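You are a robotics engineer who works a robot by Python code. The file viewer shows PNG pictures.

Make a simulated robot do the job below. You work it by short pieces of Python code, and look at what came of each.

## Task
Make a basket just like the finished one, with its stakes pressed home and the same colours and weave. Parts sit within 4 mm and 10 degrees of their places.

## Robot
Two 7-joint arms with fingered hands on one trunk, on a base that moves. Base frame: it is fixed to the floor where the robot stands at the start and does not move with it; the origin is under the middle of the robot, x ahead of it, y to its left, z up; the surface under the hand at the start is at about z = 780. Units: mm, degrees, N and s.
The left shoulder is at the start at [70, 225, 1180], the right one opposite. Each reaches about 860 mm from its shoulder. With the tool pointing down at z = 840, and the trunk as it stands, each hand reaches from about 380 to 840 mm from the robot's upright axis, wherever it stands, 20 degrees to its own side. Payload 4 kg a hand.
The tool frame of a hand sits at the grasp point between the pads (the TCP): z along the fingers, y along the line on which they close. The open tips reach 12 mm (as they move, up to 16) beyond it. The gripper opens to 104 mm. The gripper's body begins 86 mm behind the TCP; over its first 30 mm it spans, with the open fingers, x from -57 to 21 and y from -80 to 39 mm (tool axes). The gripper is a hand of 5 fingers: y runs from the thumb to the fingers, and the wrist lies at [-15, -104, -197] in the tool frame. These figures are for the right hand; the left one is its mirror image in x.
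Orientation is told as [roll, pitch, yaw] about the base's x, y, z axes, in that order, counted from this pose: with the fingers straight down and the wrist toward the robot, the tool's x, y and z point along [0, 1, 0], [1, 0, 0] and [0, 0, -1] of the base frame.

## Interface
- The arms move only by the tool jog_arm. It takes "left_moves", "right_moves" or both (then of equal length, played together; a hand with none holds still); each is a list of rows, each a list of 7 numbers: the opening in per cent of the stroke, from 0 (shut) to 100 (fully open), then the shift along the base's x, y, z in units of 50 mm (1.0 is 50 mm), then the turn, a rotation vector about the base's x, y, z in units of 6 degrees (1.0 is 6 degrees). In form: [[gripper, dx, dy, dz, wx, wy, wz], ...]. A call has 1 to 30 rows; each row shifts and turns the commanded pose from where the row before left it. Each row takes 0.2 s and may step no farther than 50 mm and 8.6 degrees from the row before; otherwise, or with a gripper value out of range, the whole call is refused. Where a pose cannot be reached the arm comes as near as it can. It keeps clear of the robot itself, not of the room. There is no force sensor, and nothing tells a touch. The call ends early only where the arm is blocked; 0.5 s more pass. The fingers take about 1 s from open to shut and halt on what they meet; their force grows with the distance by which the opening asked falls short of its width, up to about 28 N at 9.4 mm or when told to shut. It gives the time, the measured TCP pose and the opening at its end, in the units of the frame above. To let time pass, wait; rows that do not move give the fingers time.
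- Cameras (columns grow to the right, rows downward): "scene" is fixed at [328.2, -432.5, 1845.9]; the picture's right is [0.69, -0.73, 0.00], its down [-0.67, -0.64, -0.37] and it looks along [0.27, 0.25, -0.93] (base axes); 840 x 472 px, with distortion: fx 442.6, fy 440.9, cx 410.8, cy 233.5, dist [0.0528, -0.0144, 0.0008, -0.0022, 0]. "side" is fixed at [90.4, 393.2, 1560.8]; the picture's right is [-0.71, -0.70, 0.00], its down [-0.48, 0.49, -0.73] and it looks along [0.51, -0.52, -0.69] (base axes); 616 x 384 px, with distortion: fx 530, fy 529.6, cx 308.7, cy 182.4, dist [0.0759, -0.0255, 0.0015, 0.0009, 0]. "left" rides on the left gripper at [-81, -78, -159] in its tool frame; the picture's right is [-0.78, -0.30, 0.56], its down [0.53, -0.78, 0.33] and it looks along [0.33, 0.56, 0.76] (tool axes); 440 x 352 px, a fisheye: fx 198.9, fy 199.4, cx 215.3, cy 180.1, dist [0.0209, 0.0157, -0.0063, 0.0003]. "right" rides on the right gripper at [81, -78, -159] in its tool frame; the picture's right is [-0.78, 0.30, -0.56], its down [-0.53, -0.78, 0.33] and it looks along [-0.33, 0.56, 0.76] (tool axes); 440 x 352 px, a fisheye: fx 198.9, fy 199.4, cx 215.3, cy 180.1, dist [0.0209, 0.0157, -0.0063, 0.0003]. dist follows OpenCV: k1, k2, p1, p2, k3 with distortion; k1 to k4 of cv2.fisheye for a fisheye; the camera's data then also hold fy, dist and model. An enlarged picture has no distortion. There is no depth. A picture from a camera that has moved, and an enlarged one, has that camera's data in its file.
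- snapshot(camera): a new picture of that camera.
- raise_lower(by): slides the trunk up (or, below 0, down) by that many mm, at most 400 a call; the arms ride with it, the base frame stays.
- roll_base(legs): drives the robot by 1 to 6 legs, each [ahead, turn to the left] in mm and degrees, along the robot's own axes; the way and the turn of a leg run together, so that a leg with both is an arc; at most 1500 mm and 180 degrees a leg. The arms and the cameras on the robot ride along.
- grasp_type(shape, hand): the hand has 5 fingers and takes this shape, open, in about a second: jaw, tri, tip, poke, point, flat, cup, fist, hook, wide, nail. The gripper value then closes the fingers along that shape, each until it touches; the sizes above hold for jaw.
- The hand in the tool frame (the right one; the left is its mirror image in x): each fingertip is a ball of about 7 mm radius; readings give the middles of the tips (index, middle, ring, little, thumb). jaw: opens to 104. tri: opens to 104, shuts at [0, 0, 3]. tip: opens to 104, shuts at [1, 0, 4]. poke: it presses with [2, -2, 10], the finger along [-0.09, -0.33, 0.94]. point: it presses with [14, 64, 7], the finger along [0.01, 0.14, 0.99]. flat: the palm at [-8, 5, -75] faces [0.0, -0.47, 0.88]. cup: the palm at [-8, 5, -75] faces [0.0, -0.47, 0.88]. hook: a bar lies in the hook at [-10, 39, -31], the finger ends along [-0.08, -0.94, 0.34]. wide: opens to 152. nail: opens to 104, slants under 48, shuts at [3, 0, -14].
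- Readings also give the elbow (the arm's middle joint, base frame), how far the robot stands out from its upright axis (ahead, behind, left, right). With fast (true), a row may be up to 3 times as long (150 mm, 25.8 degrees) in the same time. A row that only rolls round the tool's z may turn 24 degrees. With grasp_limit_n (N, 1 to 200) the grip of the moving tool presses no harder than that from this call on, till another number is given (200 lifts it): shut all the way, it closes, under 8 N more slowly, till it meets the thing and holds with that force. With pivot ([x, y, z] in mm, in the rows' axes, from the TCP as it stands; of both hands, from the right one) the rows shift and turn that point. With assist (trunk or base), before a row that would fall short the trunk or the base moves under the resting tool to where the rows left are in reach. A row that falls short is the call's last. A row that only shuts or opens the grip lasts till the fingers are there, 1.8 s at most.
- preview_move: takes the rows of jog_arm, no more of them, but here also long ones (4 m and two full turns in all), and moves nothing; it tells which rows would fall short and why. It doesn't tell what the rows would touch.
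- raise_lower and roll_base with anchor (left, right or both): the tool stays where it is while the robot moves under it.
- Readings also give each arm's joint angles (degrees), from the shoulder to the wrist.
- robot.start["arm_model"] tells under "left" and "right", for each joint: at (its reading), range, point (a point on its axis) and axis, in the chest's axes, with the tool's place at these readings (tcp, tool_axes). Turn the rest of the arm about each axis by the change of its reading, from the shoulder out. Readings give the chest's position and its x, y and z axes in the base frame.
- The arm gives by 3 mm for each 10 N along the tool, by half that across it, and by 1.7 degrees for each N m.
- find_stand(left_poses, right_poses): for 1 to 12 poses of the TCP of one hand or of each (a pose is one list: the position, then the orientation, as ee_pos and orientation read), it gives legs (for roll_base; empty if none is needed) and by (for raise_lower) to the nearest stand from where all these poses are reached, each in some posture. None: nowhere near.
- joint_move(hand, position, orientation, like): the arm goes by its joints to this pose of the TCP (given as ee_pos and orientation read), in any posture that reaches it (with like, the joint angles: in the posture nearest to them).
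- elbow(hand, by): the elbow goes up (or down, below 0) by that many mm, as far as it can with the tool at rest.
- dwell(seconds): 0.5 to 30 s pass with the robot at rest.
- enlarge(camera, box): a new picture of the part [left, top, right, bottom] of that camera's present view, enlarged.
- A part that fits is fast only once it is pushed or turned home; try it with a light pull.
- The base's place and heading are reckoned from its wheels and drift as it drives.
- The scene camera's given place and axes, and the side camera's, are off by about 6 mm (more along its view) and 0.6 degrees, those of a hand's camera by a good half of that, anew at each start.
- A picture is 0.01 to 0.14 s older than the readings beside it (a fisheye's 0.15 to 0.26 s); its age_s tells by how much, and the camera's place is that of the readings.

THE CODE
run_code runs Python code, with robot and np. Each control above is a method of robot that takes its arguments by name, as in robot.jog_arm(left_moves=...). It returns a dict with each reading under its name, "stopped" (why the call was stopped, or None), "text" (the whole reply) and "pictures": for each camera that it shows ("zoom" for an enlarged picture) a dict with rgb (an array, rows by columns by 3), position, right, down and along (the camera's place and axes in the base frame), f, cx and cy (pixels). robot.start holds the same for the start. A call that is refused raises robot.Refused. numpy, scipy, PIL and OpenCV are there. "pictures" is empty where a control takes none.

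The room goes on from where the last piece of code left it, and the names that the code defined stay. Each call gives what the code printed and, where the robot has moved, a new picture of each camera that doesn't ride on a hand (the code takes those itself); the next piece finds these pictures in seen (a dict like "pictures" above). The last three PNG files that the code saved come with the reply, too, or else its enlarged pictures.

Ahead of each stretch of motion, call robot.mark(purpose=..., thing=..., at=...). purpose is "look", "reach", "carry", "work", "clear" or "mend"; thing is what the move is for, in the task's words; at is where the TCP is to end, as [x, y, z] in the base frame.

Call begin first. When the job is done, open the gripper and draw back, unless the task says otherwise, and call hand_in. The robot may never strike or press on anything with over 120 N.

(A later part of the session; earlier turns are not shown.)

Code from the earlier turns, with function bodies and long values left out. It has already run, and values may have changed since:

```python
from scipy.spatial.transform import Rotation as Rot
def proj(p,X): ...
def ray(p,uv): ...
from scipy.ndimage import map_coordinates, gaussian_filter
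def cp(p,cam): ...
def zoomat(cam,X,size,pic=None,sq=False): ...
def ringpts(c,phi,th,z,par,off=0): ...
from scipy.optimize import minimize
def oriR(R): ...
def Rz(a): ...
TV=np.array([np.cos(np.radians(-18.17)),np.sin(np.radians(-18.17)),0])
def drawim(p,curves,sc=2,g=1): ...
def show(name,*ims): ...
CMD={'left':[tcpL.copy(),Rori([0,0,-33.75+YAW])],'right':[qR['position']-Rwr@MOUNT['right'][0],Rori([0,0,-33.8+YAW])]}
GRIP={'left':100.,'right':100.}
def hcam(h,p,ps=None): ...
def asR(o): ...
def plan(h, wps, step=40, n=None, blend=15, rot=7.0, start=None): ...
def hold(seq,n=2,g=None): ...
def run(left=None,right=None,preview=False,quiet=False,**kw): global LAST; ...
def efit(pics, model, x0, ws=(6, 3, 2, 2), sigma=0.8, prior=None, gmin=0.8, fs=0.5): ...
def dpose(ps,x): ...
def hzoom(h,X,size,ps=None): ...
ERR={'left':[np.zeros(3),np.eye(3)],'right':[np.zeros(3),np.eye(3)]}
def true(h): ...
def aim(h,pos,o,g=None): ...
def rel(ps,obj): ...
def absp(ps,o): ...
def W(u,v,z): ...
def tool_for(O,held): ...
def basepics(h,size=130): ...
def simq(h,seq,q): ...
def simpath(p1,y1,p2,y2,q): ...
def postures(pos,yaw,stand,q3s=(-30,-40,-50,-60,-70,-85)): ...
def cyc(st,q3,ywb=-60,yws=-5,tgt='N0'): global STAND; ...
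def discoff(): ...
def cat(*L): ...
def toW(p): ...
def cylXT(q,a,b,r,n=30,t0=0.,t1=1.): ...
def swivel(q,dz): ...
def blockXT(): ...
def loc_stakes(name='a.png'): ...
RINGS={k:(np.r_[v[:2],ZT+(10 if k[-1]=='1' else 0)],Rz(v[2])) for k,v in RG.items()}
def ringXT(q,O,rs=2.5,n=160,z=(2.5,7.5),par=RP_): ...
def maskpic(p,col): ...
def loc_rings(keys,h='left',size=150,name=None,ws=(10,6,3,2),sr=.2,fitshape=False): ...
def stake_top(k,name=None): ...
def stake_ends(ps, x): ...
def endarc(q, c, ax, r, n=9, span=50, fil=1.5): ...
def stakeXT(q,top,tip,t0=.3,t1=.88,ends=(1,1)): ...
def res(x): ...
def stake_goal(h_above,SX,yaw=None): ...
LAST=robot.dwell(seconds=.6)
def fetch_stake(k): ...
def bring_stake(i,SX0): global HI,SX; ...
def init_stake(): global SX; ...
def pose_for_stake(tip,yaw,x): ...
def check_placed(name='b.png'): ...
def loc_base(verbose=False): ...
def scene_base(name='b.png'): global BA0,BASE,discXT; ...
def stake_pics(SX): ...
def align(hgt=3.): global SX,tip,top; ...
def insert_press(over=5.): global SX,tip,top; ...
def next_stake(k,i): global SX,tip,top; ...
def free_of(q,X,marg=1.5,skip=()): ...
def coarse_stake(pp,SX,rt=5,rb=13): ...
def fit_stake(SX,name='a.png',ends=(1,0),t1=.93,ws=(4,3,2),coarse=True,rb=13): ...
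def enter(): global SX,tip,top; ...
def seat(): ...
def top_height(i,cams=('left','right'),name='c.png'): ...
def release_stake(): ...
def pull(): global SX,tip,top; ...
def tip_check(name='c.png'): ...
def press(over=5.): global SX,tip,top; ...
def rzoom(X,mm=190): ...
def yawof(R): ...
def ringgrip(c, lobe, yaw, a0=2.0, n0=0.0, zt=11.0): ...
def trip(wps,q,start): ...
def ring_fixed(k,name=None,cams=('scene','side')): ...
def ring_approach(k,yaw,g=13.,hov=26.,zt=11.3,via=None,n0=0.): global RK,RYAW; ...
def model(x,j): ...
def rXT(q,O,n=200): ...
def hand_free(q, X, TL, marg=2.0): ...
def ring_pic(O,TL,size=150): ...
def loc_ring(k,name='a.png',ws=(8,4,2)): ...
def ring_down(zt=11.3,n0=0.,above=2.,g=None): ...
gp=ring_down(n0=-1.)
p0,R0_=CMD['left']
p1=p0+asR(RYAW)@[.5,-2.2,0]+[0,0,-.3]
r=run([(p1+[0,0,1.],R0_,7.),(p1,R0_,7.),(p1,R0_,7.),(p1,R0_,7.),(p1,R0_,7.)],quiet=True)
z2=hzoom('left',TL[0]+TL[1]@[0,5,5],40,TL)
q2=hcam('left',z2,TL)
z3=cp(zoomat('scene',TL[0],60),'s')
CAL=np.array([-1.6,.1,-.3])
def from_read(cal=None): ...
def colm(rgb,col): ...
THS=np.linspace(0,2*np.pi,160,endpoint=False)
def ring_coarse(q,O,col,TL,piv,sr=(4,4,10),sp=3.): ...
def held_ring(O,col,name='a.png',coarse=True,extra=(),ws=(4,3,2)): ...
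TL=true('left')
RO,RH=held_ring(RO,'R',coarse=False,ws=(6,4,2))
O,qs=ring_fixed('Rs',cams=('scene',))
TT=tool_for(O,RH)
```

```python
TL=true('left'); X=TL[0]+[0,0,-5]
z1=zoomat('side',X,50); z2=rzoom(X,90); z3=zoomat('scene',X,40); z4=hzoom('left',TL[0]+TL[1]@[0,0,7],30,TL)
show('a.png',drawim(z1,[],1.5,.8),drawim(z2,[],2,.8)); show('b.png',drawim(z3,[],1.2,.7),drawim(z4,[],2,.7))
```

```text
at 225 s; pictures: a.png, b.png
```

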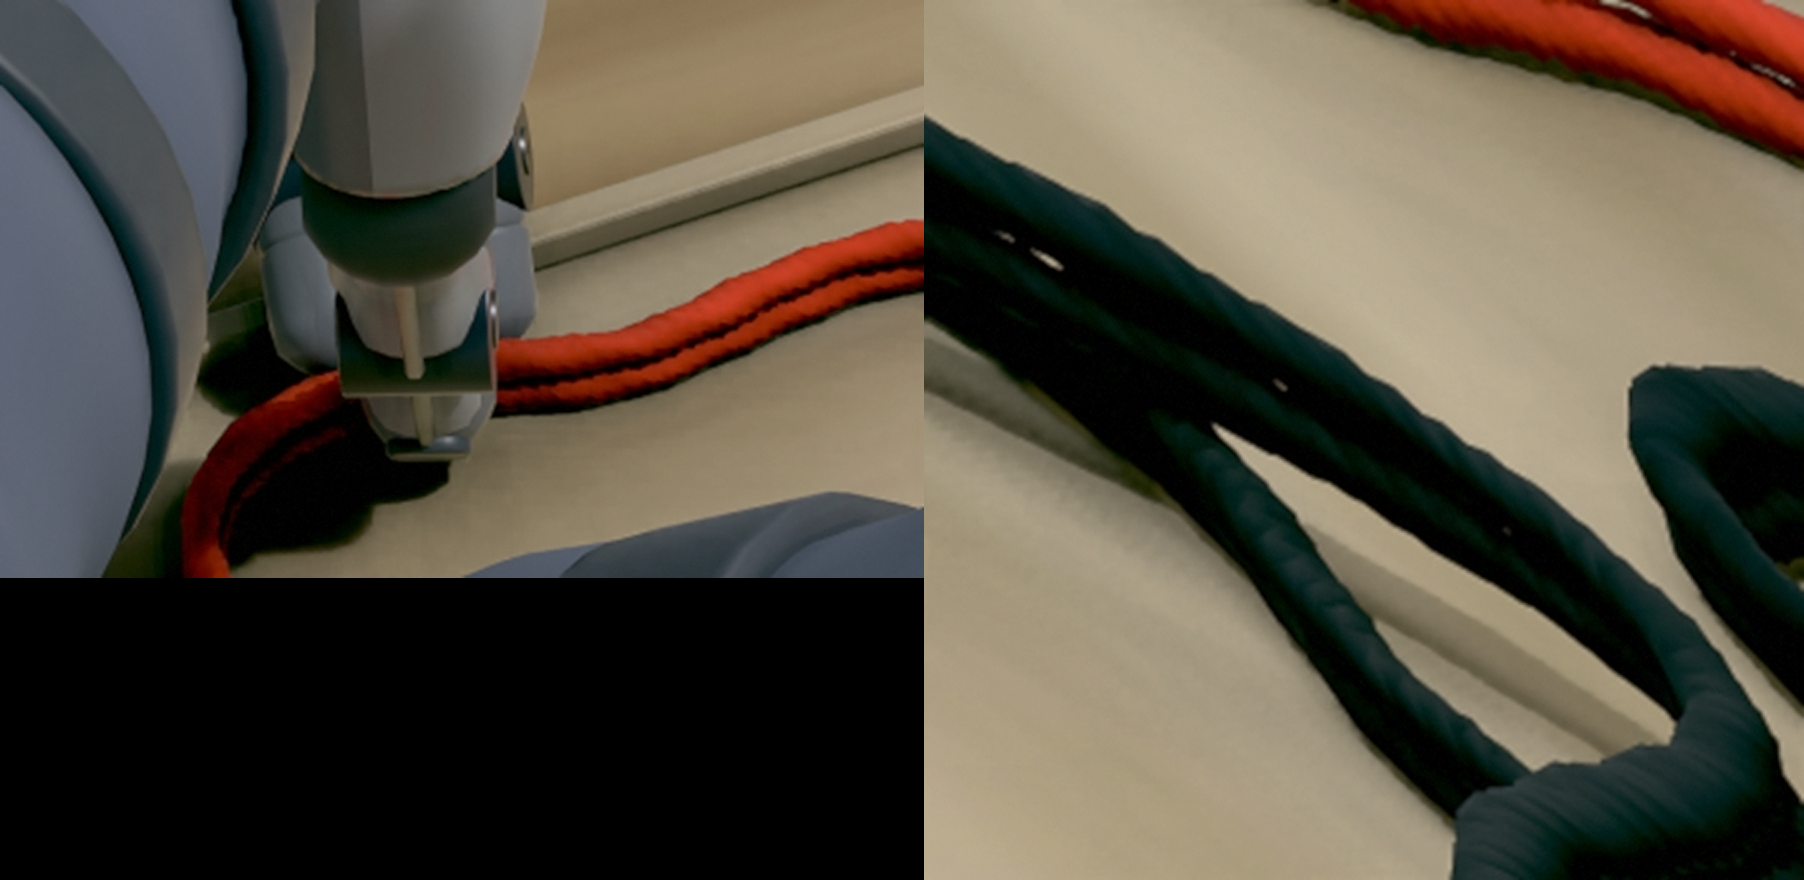

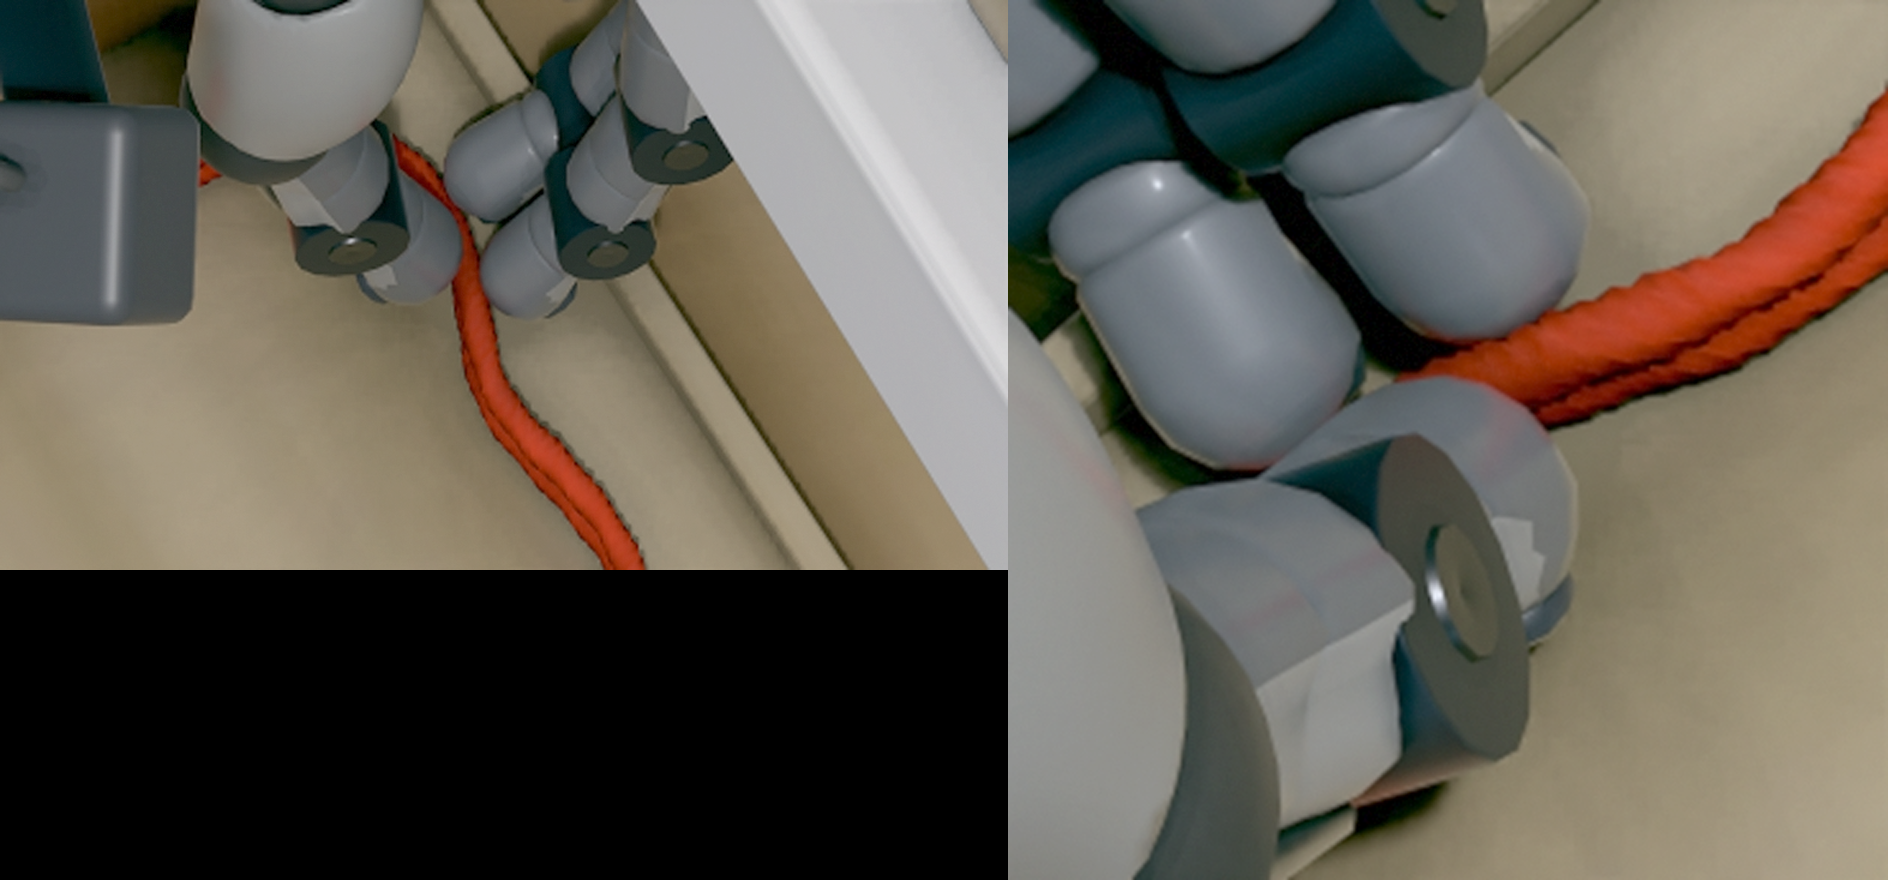

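```python
p0,R0_=CMD['left']; nin=-TV[:3] if len(TV)==3 else -np.r_[TV,0]
robot.mark(purpose='carry',thing='red weaver ring',at=list(p0+nin*11+[0,0,12]))
r=run([(p0,R0_,0.)],quiet=True,grasp_limit_n=7); print(r['time'],[r['left_fingertips'][i] for i in (0,1,4)],r['left_width'])
r=run([(p0+[0,0,4],R0_,0.),(p0+nin*5+[0,0,9],R0_,0.),(p0+nin*11+[0,0,12],R0_,0.),(p0+nin*11+[0,0,12],R0_,0.)],quiet=True); print(r['time'],[r['left_fingertips'][i] for i in (0,1,4)],r['left_width'])
from_read(); TL=true('left'); X=TL[0]+[0,0,-5]
z1=zoomat('side',X,70); z4=hzoom('left',TL[0]+TL[1]@[0,0,7],30,TL); show('b.png',drawim(z1,[],1.4,.8),drawim(z4,[],1.4,.7))
RO,RH=held_ring(absp(TL,RH),'R')
```

```text
226.0 [[-8.2, 8.0, 2.6], [9.1, 7.8, 2.5], [-1.6, -7.7, 2.0]] 6.5
227.1 [[-9.2, 5.3, 3.6], [9.0, 7.0, 3.4], [-1.6, -7.7, 2.0]] 2.4
ring in tool [-27.94 -50.09  20.77] euler [ -3.5   -3.34 -40.76] | world [777.79 -13.92 793.29] [-3.36 -2.99 21.38] 0.4 303
at 227 s; pictures: scene, side, b.png, a.png
```

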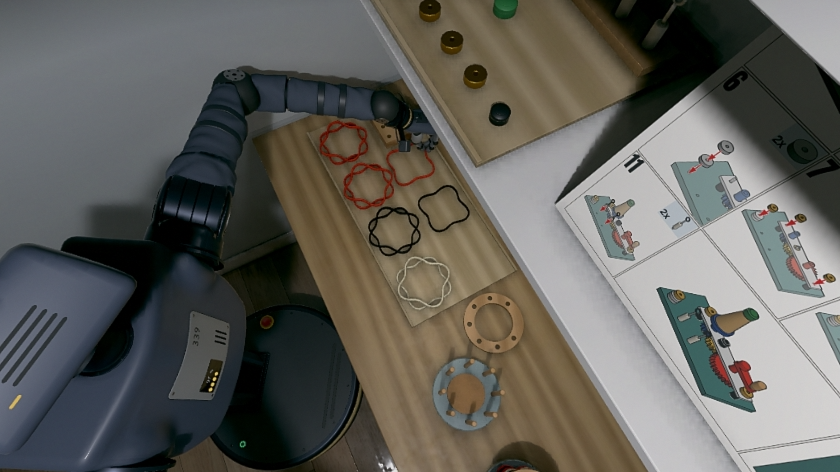

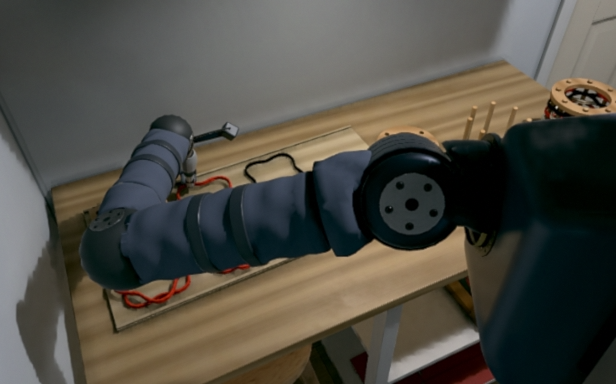

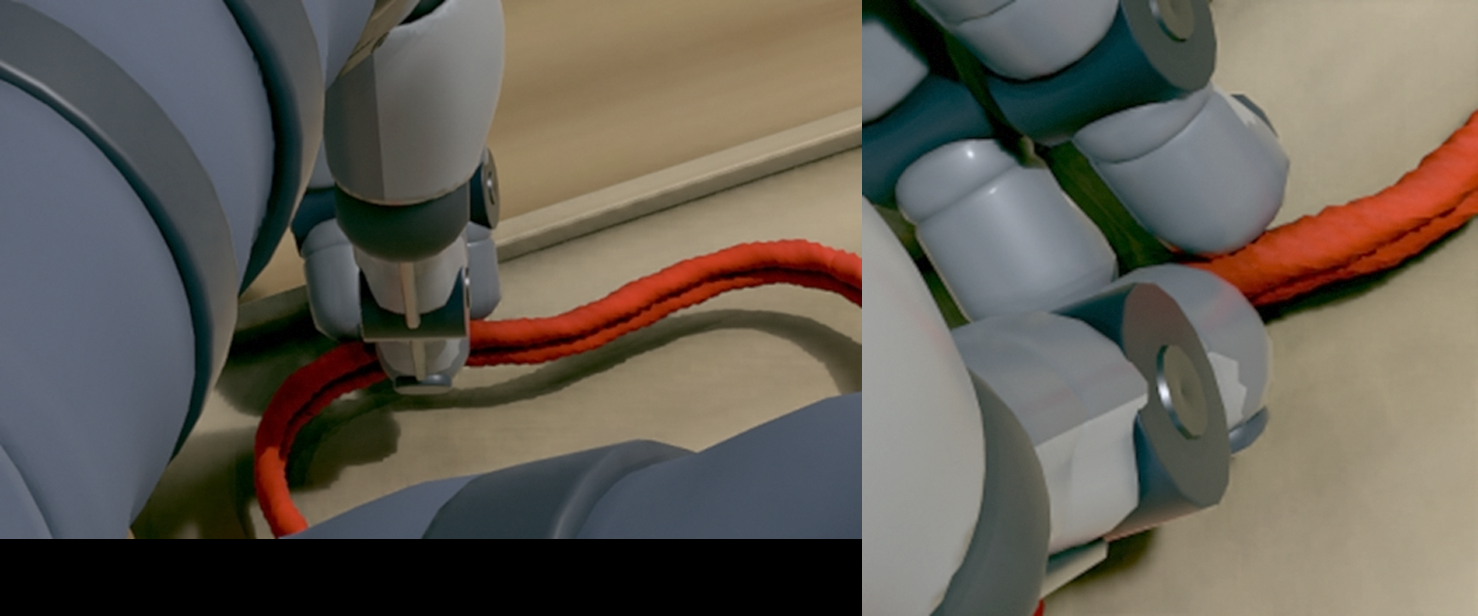

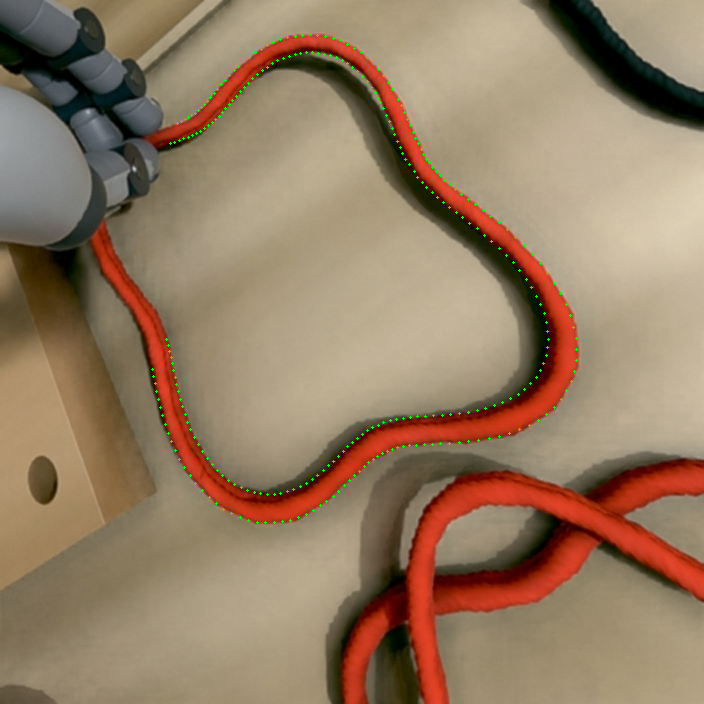

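```python
p0,R0_=CMD['left']
robot.mark(purpose='mend',thing='red weaver ring',at=list(p0+[0,0,20]))
r=run([(p0+[0,0,-4],R0_,0.),(p0+[0,0,-8],R0_,0.),(p0+[0,0,-8],R0_,12.),(p0+[0,0,4],R0_,14.),(p0+[0,0,20],R0_,14.)],quiet=True)
r=robot.grasp_type(shape='nail',hand='left'); LAST=r; GRIP['left']=100.; print(r['left_fingertips'],r['left_width'])
p0,R0_=CMD['left']; r=run([(p0,R0_,16.)],quiet=True); print(r['time'],r['left_fingertips'],r['left_width'])
from_read(); TL=true('left'); X=TL[0]+[0,0,5]
z1=zoomat('side',X,70); z3=zoomat('scene',X,60); z4=hzoom('left',TL[0]+TL[1]@[0,0,-5],60,TL); show('b.png',drawim(z1,[],1.4,.8),drawim(z3,[],1.1,.8)); show('a.png',drawim(z4,[],1.8,.7))
```

```text
[[-1.2, 54.6, 4.3], [9.2, -4.7, -43.5], [25.3, -7.1, -55.3], [36.3, -8.0, -62.0], [0.3, -59.2, 2.0]] 99.5
232.2 [[-3.1, 15.0, -13.9], [9.5, -4.0, -47.4], [25.3, -7.1, -55.3], [36.3, -8.0, -62.0], [-2.0, -16.3, -15.5]] 15.9
at 232 s; pictures: scene, side, b.png, a.png
```

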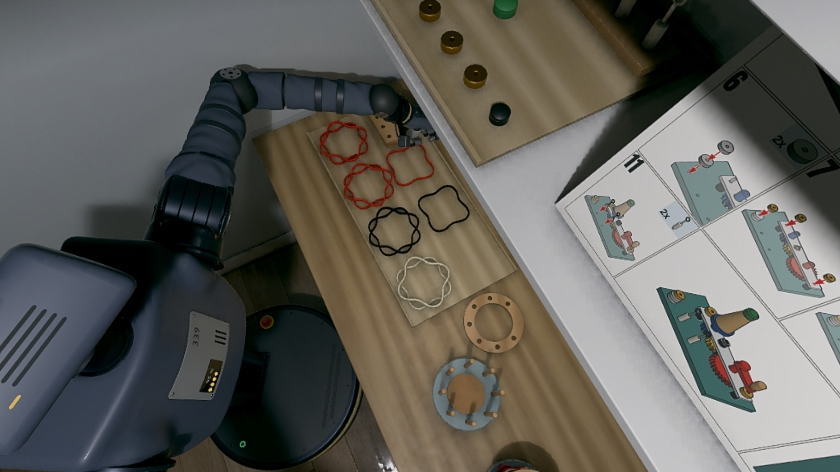

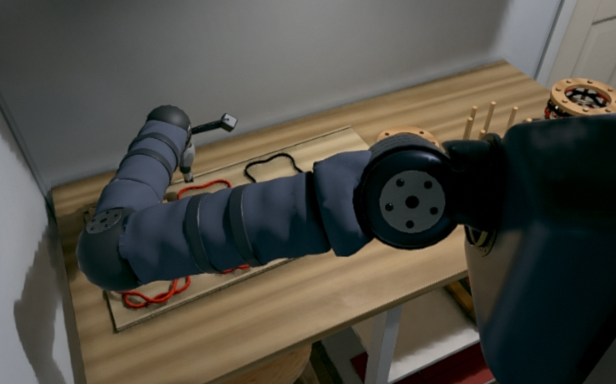

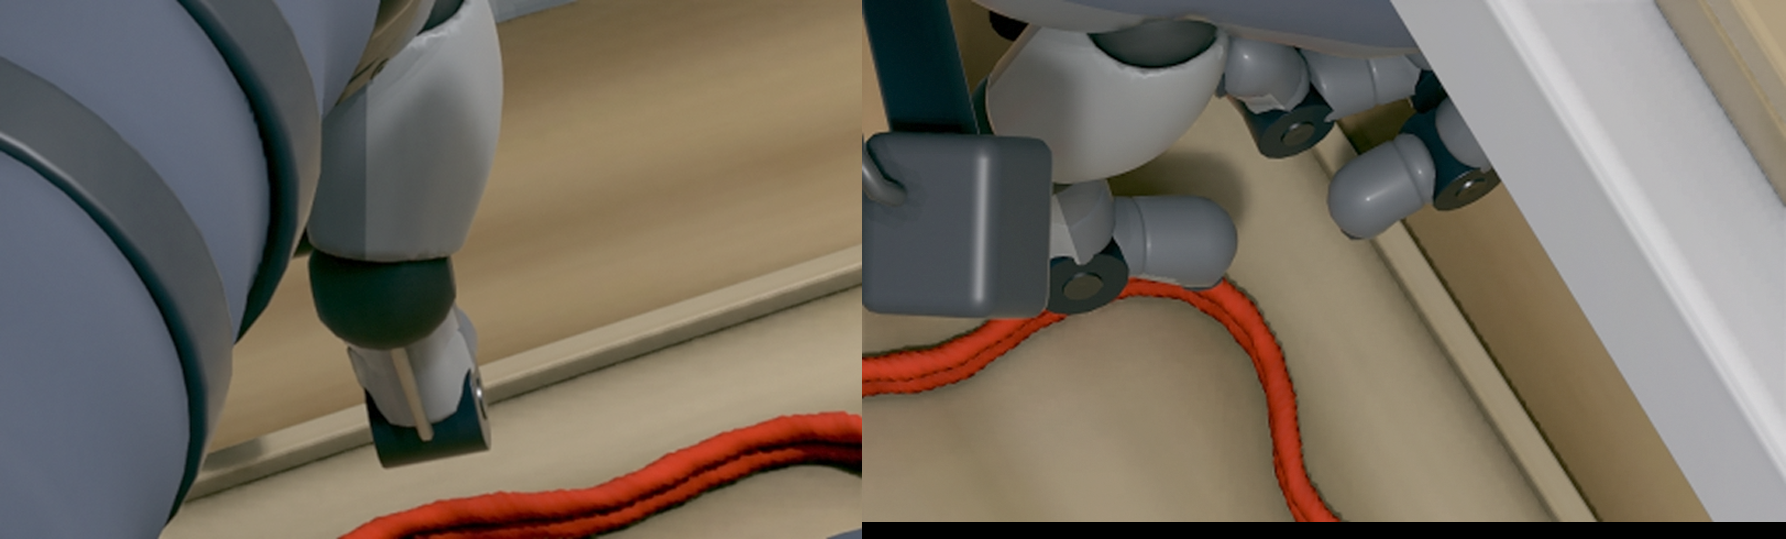

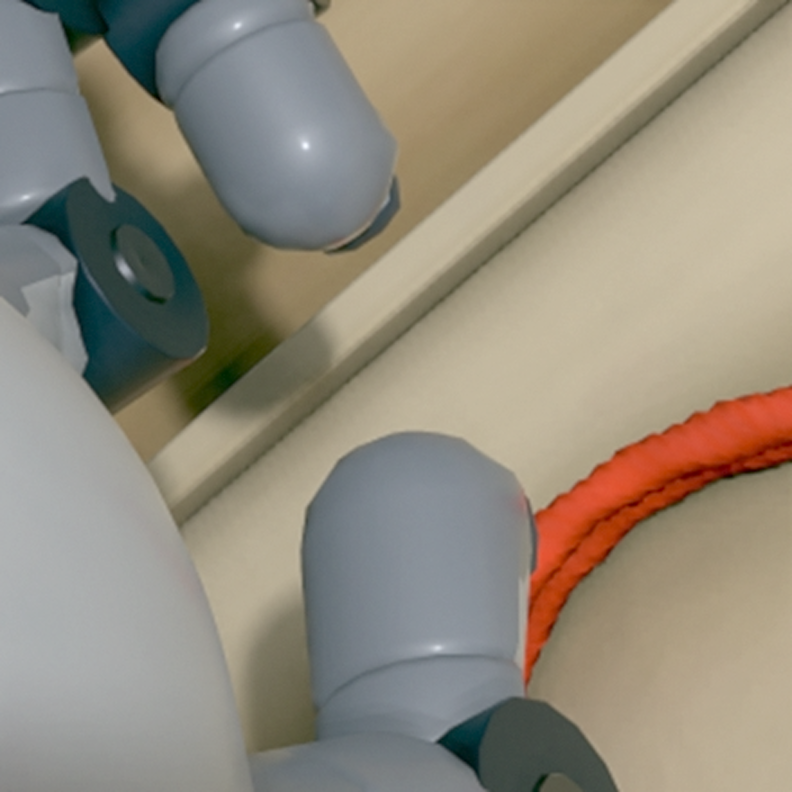

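```python
TL=true('left'); q4=hcam('left',z4,TL); q3=cp(z3,'s'); ft=np.array(LAST['left_fingertips'])
def tool_on_x(q,uv,x):
    c=TL[1].T@(q['position']-TL[0]); d=TL[1].T@ray(q,uv)[0]; return (c+d*(x-c[0])/d[0]).round(1)
for nm,uv,x in (('index nail near corner',(398,205),-7),('index nail far',(335,250),0.),('thumb nail corner',(535,510),-6),('thumb IP disc',(560,795),-10)):
    print(nm,[tool_on_x(q4,np.array(uv)/1.8,x+d) for d in (-1,0,1)])
for nm,uv,x in (('index DIP',(1466-862,188),-11),('thumb IP',(1081-862,286),-10),('middle DIP',(1297-862,133),1.5),('index nail',(1353-862,238),-7),('thumb nail',(1215-862,287),-6)):
    print(nm,tool_on_x(q3,np.array(uv)/1.1,x))
def ballXT(q,c,r,n=40):
    v=c-q['position']; v/=np.linalg.norm(v); e1=np.cross(v,[0,0,1.]); e1/=np.linalg.norm(e1); e2=np.cross(v,e1); a=np.linspace(0,2*np.pi,n)[:,None]; return c+r*(np.cos(a)*e1+np.sin(a)*e2)
B=[TL[0]+TL[1]@ft[i] for i in (0,4)]
show('a.png',drawim(q4,[ballXT(q4,B[0],7),ballXT(q4,B[1],8)],1.8,.7),drawim(q3,[ballXT(q3,B[0],7),ballXT(q3,B[1],8)],1.2,.7))
O,qs=ring_fixed('Rs',cams=('scene',)) if 0 else (None,None)
```

```text
index nail near corner [array([ -8. ,   8.6, -11.4]), array([-7. ,  9.8, -9.3]), array([-6. , 11. , -7.1])]
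index nail far [array([-1. ,  9.3, -9.6]), array([ 0. , 10.4, -7.6]), array([ 1. , 11.5, -5.7])]
thumb nail corner [array([ -7. , -14.5,  -5.3]), array([ -6. , -13.6,  -3.2]), array([ -5. , -12.8,  -1. ])]
thumb IP disc [array([-11. , -38.3, -24.7]), array([-10. , -37.7, -22.7]), array([ -9. , -37.2, -20.7])]
index DIP [-11.   30.8 -21.8]
thumb IP [-10.  -38.7 -24.2]
middle DIP [  1.5   4.  -33.3]
index nail [-7.  12.2 -9.7]
thumb nail [ -6.  -12.6  -5.1]
at 232 s; pictures: a.png
```

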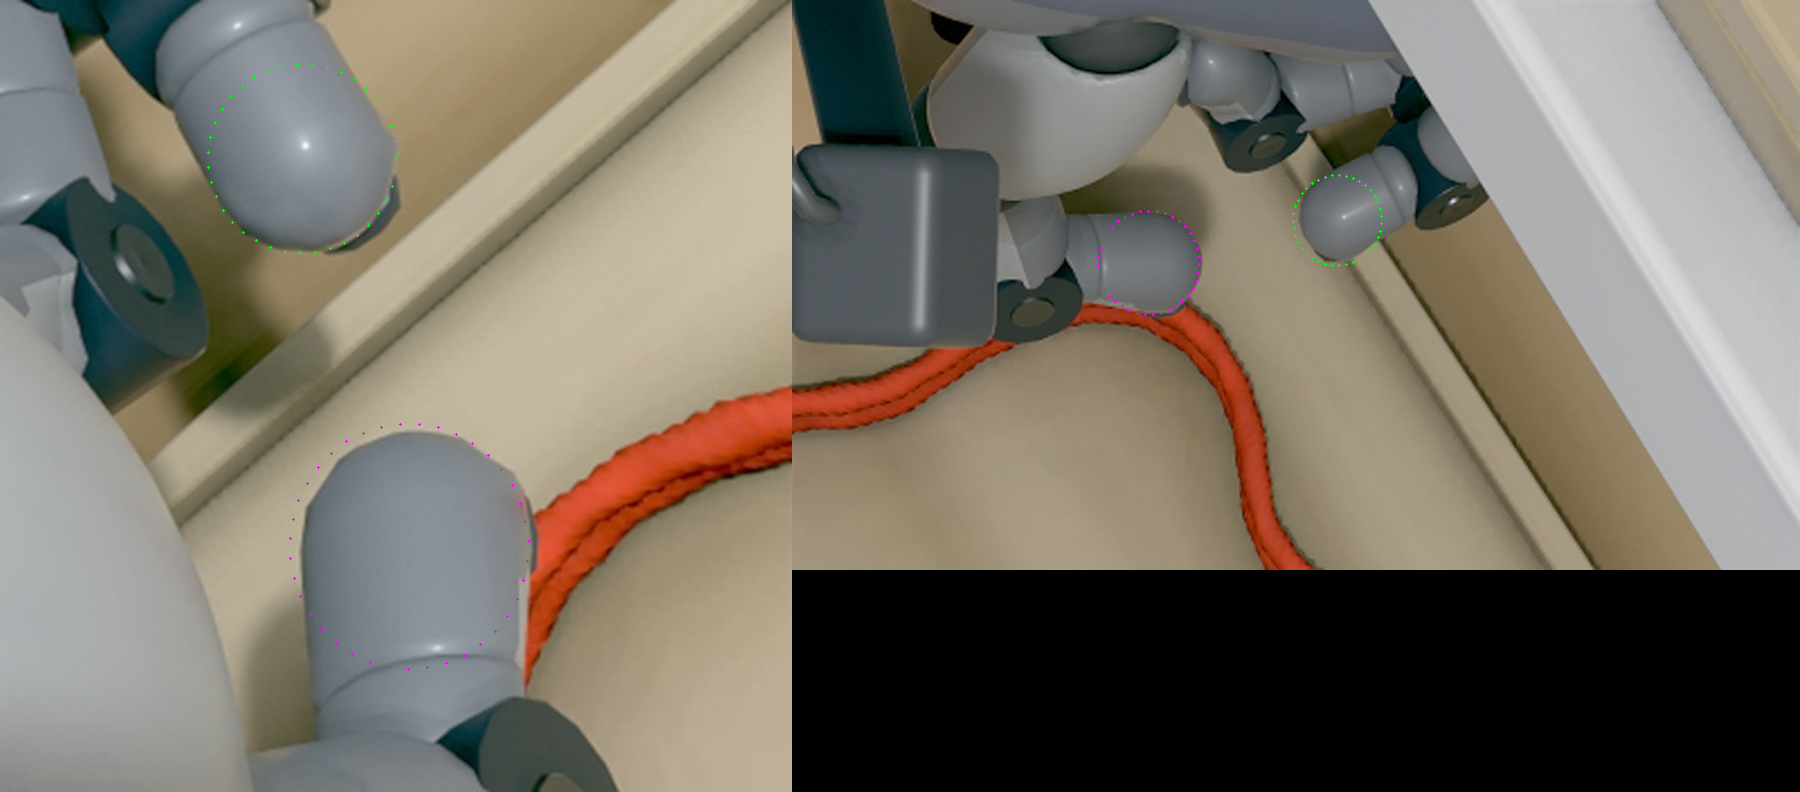

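```python
from_read(); TL=true('left')
O0=(np.r_[RO[0][:2],788],Rz(yawof(RO[1]))); RINGS['Rs']=O0
O,qs=ring_fixed('Rs',cams=('scene',)); RINGS['Rs']=O; print(O[0],yawof(O[1]))
def rfit(q,O,col,TL,mode='both',rs=2.3,ws=(5,3,2),raw=False,sr=10):
    m=q if raw else maskpic(q,col); X0=ringXT(q,O,rs,200,z=(2.8,7.2))[0]; ok=hand_free(q,X0,TL)
    if mode=='top': ok[200:]=False
    def model(x,j): X,T=ringXT(q,dpose(O,x),rs,200,z=(2.8,7.2)); return q,X[ok],T[ok]
    x,e,n=efit([m],model,np.zeros(6),ws,prior=lambda x:np.r_[x[:3]/10,x[3:5]/sr,x[5]/10]*.5,gmin=.8 if raw else 2); return x,e,n,model(x,0)[1]
ims=[]
for size in (130,150,170):
    z=ring_pic(O,TL,size); q=hcam('left',z,TL)
    for mode,raw in (('both',0),('both',1),('top',0),('top',1)):
        x,e,n,X=rfit(q,O,'R',TL,mode,raw=raw); print(size,mode,raw,x,e,n)
        if size==130 and raw: ims.append(drawim(q,[X],2,.7))
show('a.png',*ims)
```

```text
Rs moved [ 0.66  0.39 -0.73] 0.88 267
[778.45 -13.53 788.  ] 20.65417145936238
130 both 0 [-0.5  -0.04 -0.81  0.01  0.27 -0.32] 0.45 330
130 both 1 [-0.7  -0.24 -0.76 -0.08  0.07 -0.27] 0.47 278
130 top 0 [-0.45 -0.01 -0.94  0.42  0.49 -0.26] 0.36 157
130 top 1 [-0.47 -0.06 -0.05  1.52  0.02 -0.38] 0.5 140
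150 both 0 [-0.46 -0.06 -0.75 -0.04  0.25 -0.35] 0.4 343
150 both 1 [-0.71 -0.47 -0.54  0.3   0.25 -0.16] 0.43 289
150 top 0 [-0.41 -0.07 -0.91  0.22  0.71 -0.27] 0.36 168
150 top 1 [-0.48 -0.26 -0.2   1.15 -0.23 -0.44] 0.56 157
170 both 0 [-0.43 -0.02 -0.78 -0.    0.04 -0.36] 0.37 342
170 both 1 [-0.61 -0.41 -0.65  0.03  0.23 -0.25] 0.37 288
170 top 0 [-0.38 -0.05 -0.96  0.24  0.72 -0.27] 0.3 168
170 top 1 [-0.53 -0.33 -0.15  0.56 -0.01 -0.53] 0.54 164
at 232 s; pictures: a.png
```

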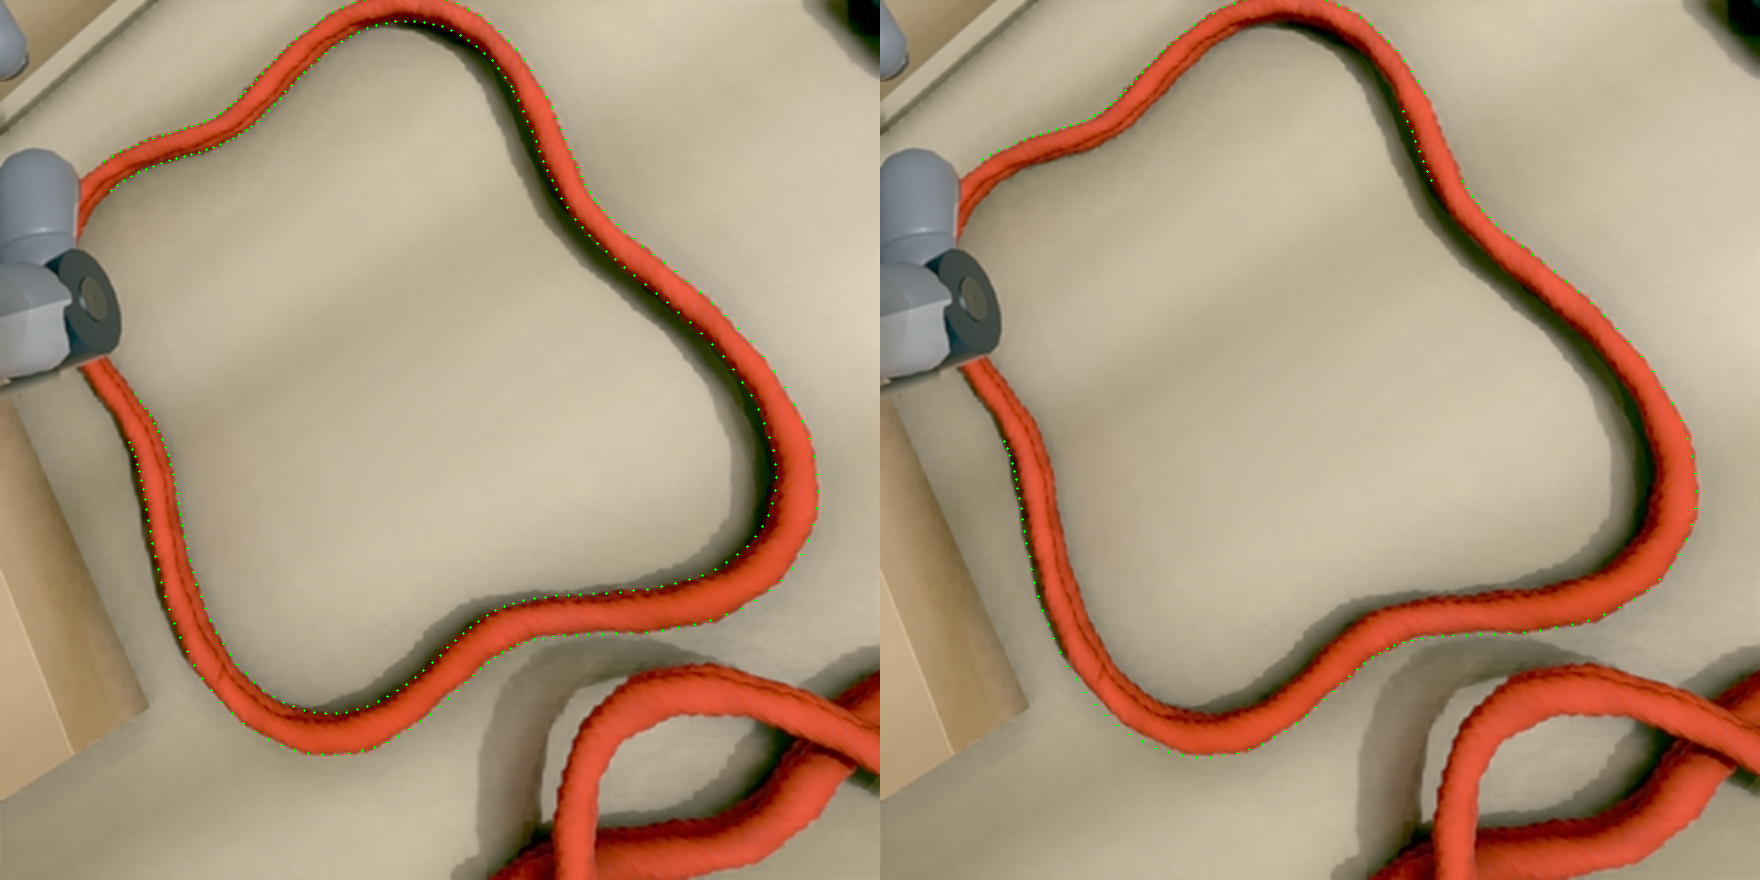

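```python
CAL=np.array([-1.15,.1,.5])
def nailgrip(O,yaw,a0=-2.,n0=0.,hc=7.2):
    # TCP that puts the middle between the two tips (tool [-2.6,-.6,-14.7]) on the band, hc over the ring's underside
    g,ch=ringgrip(O[0],yawof(O[1]),yaw,a0=a0,n0=n0,zt=hc); return g-asR(yaw)@[-2.6,-.6,-14.7]
RYAW=yawof(RINGS['Rs'][1])-54.9; gp=nailgrip(RINGS['Rs'],RYAW); print(gp,RYAW)
from_read(); print(ERR['left'][0]); ERR['left'][0]=CAL+.5*(toW(LAST['left_ee_pos'])-CMD['left'][0])
robot.mark(purpose='reach',thing='red weaver ring',at=list(gp))
s=plan('left',[aim('left',gp+[0,0,16],RYAW),aim('left',gp+[0,0,1.5],RYAW)],n=5,blend=4)
r=run(hold(s,3)); print([r['left_fingertips'][i] for i in (0,4)])
from_read(); TL=true('left'); print('off',asR(RYAW).T@(TL[0]-gp))
RO,RH=held_ring(RINGS['Rs'],'R',coarse=False)
def side_pics(name='b.png'):
    TL=true('left'); X=TL[0]+TL[1]@[0,0,-10]; z1=zoomat('side',X,70); z3=zoomat('scene',X,60); z4=hzoom('left',X,36,TL); show(name,drawim(z1,[],1.,.8),drawim(z3,[],.85,.8),drawim(z4,[],1.3,.7))
side_pics()
```

```text
[837.26 -15.24 780.5 ] -34.24582854063762
[-0.12 -0.84  1.49]
left rows 8 t 234.0 cmd [837.89 -14.87 781.01] read-cmd [ 0.52 -0.63  2.58] ori [-0.3, 0.1, -35.1] w 17.8 elbow [540.7, 240.3, 1075.9] q [-22.5, 72.0, 6.7, 85.3, 65.0, -36.4, 15.0]
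[[-3.5, 14.6, -13.7], [-2.0, -16.3, -15.5]]
off [-0.13  0.09 -3.58]
ring in tool [-31.81 -50.74  -4.24] euler [  0.07  -0.08 -35.57] | world [777.42 -13.14 788.32] [ 0.07 -0.08 20.19] 0.39 310
at 234 s; pictures: scene, side, a.png, b.png
```

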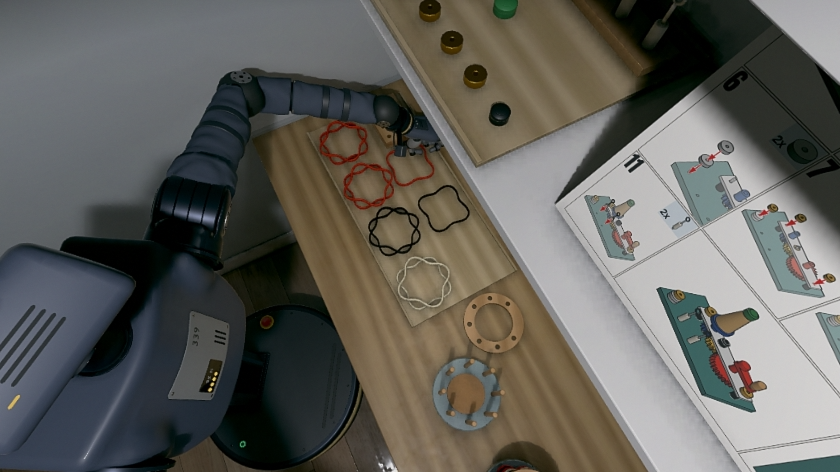

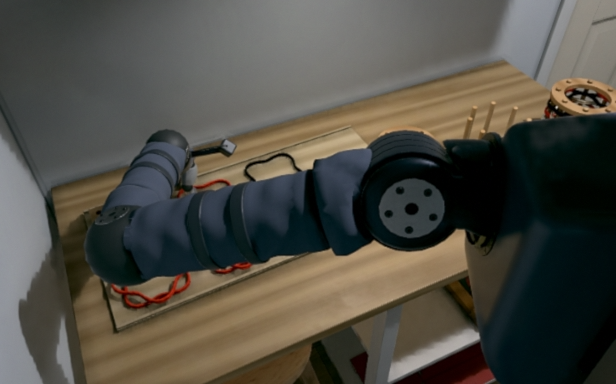

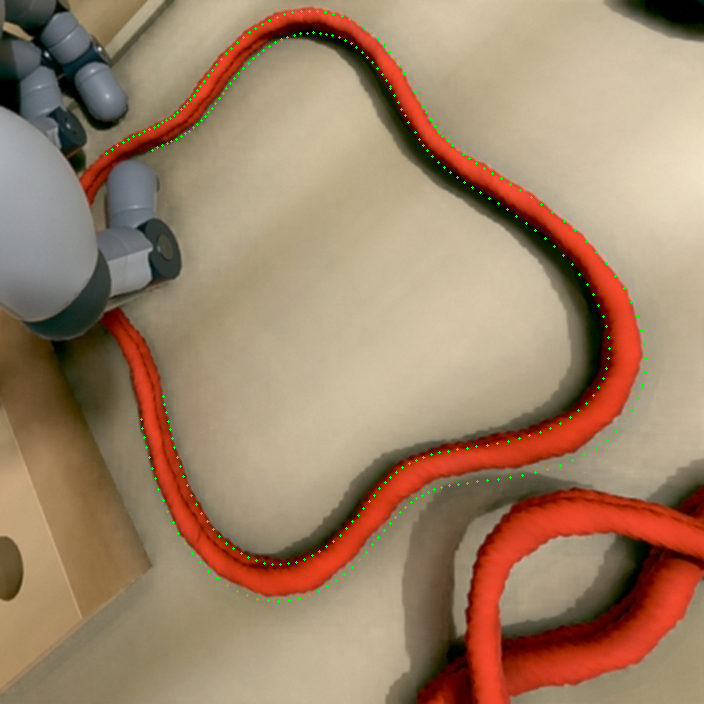

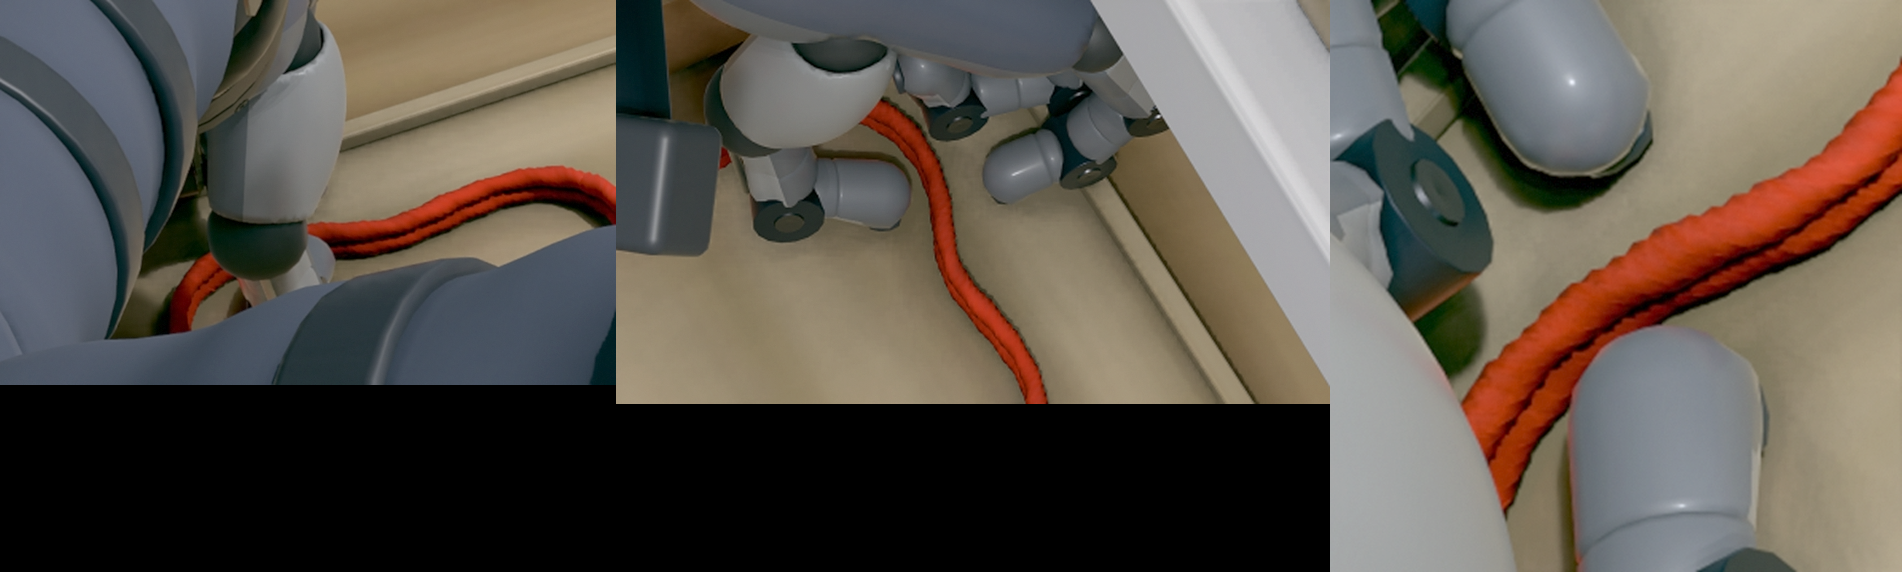

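```python
RO,RH=held_ring(RINGS['Rs'],'R',coarse=False,ws=(14,9,6,4,2))
RO,RH=held_ring(RINGS['Rs'],'R',coarse=True,ws=(8,5,3,2),name='b.png')
```

```text
ring in tool [-31.81 -50.73  -4.27] euler [  0.09   0.09 -35.57] | world [777.43 -13.15 788.35] [ 0.09  0.09 20.19] 0.39 310
ring in tool [-31.81 -50.77  -4.12] euler [  0.12  -0.54 -35.56] | world [777.39 -13.12 788.21] [ 0.12 -0.54 20.19] 0.4 312
at 234 s; pictures: a.png, b.png
```

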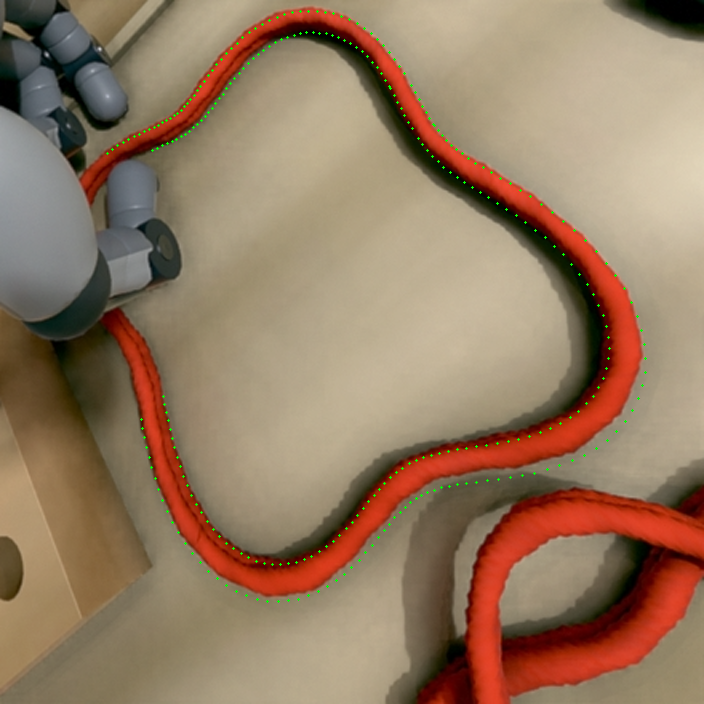

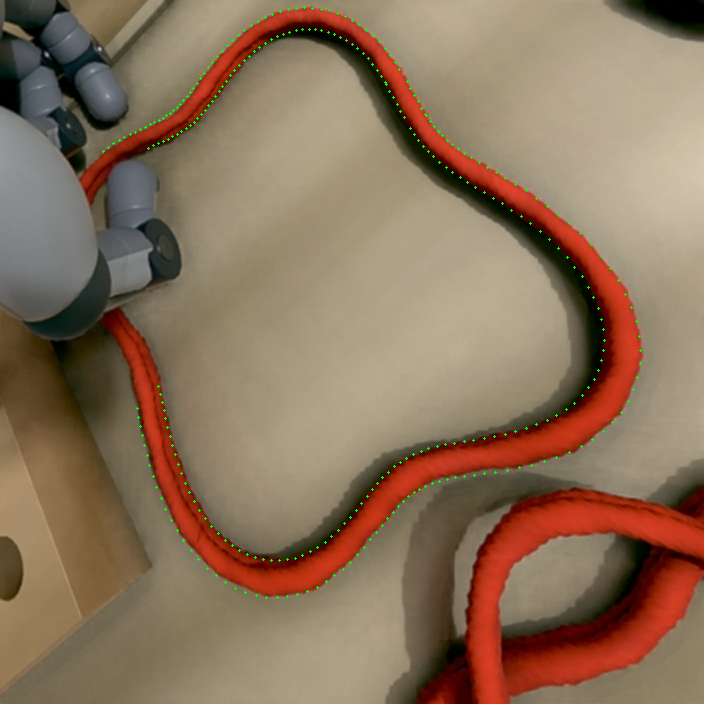

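```python
def held_ring(O,col,name='a.png',coarse=True,extra=(),ws=(6,4,2),size=170):
    TL=true('left'); z=ring_pic(O,TL,size); q=hcam('left',z,TL)
    if coarse: O=ring_coarse(q,O,col,TL,TL[0]+TL[1]@[0,0,-12])
    qs=[q]+list(extra); ms=[maskpic(p,col) for p in qs]; oks=[hand_free(p,rXT(p,O)[0],TL) for p in qs]
    def model(x,j): X,T=rXT(qs[j],dpose(O,x)); return qs[j],X[oks[j]],T[oks[j]]
    x,e,n=efit(ms,model,np.zeros(6),ws,prior=lambda x:np.r_[x[:3]/10,x[3:]/10]*.5,gmin=2 if col!='W' else .8); O1=dpose(O,x)
    H=rel(TL,O1); up=H[1][:,2]; pz=H[0][2]-((np.array([-2.6,-.6])-H[0][:2])@up[:2])/up[2]
    print('ring in tool',H[0],'underside at pinch %.1f'%pz,'up',np.degrees(up[:2]).round(1),'| world',O1[0],Rot.from_matrix(O1[1]).as_euler('xyz',degrees=True),e,n)
    if name: show(name,*[drawim(p,[model(x,j)[1]],1.6 if p['rgb'].shape[1]<500 else 1.1,.9) for j,p in enumerate(qs)])
    return O1,H
tips=lambda r:[r['left_fingertips'][i] for i in (0,4)]
p0,R0_=CMD['left']; p1=p0+[0,0,-4]
r=run([(p1,R0_,16.)]*3,quiet=True); print(r['time'],tips(r),toW(r['left_ee_pos'])-p1)
r=run([(p1,R0_,0.)],quiet=True,grasp_limit_n=7); print(r['time'],tips(r),r['left_width'],toW(r['left_ee_pos'])-p1)
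from_read(); RO,RH=held_ring(RO,'R'); side_pics()
```

```text
234.6 [[-3.5, 14.6, -13.7], [-2.0, -16.3, -15.5]] [ 0.81 -0.33  6.28]
236.3 [[-5.0, 5.6, -14.6], [-3.0, -11.1, -15.8]] 3.0 [ 1.42 -0.82  2.78]
ring in tool [-31.79 -50.94 -10.48] underside at pinch -8.6 up [-0.9  2.6] | world [778.16 -13.2  790.77] [ 2.63  0.84 19.67] 0.43 261
at 236 s; pictures: scene, side, a.png, b.png
```

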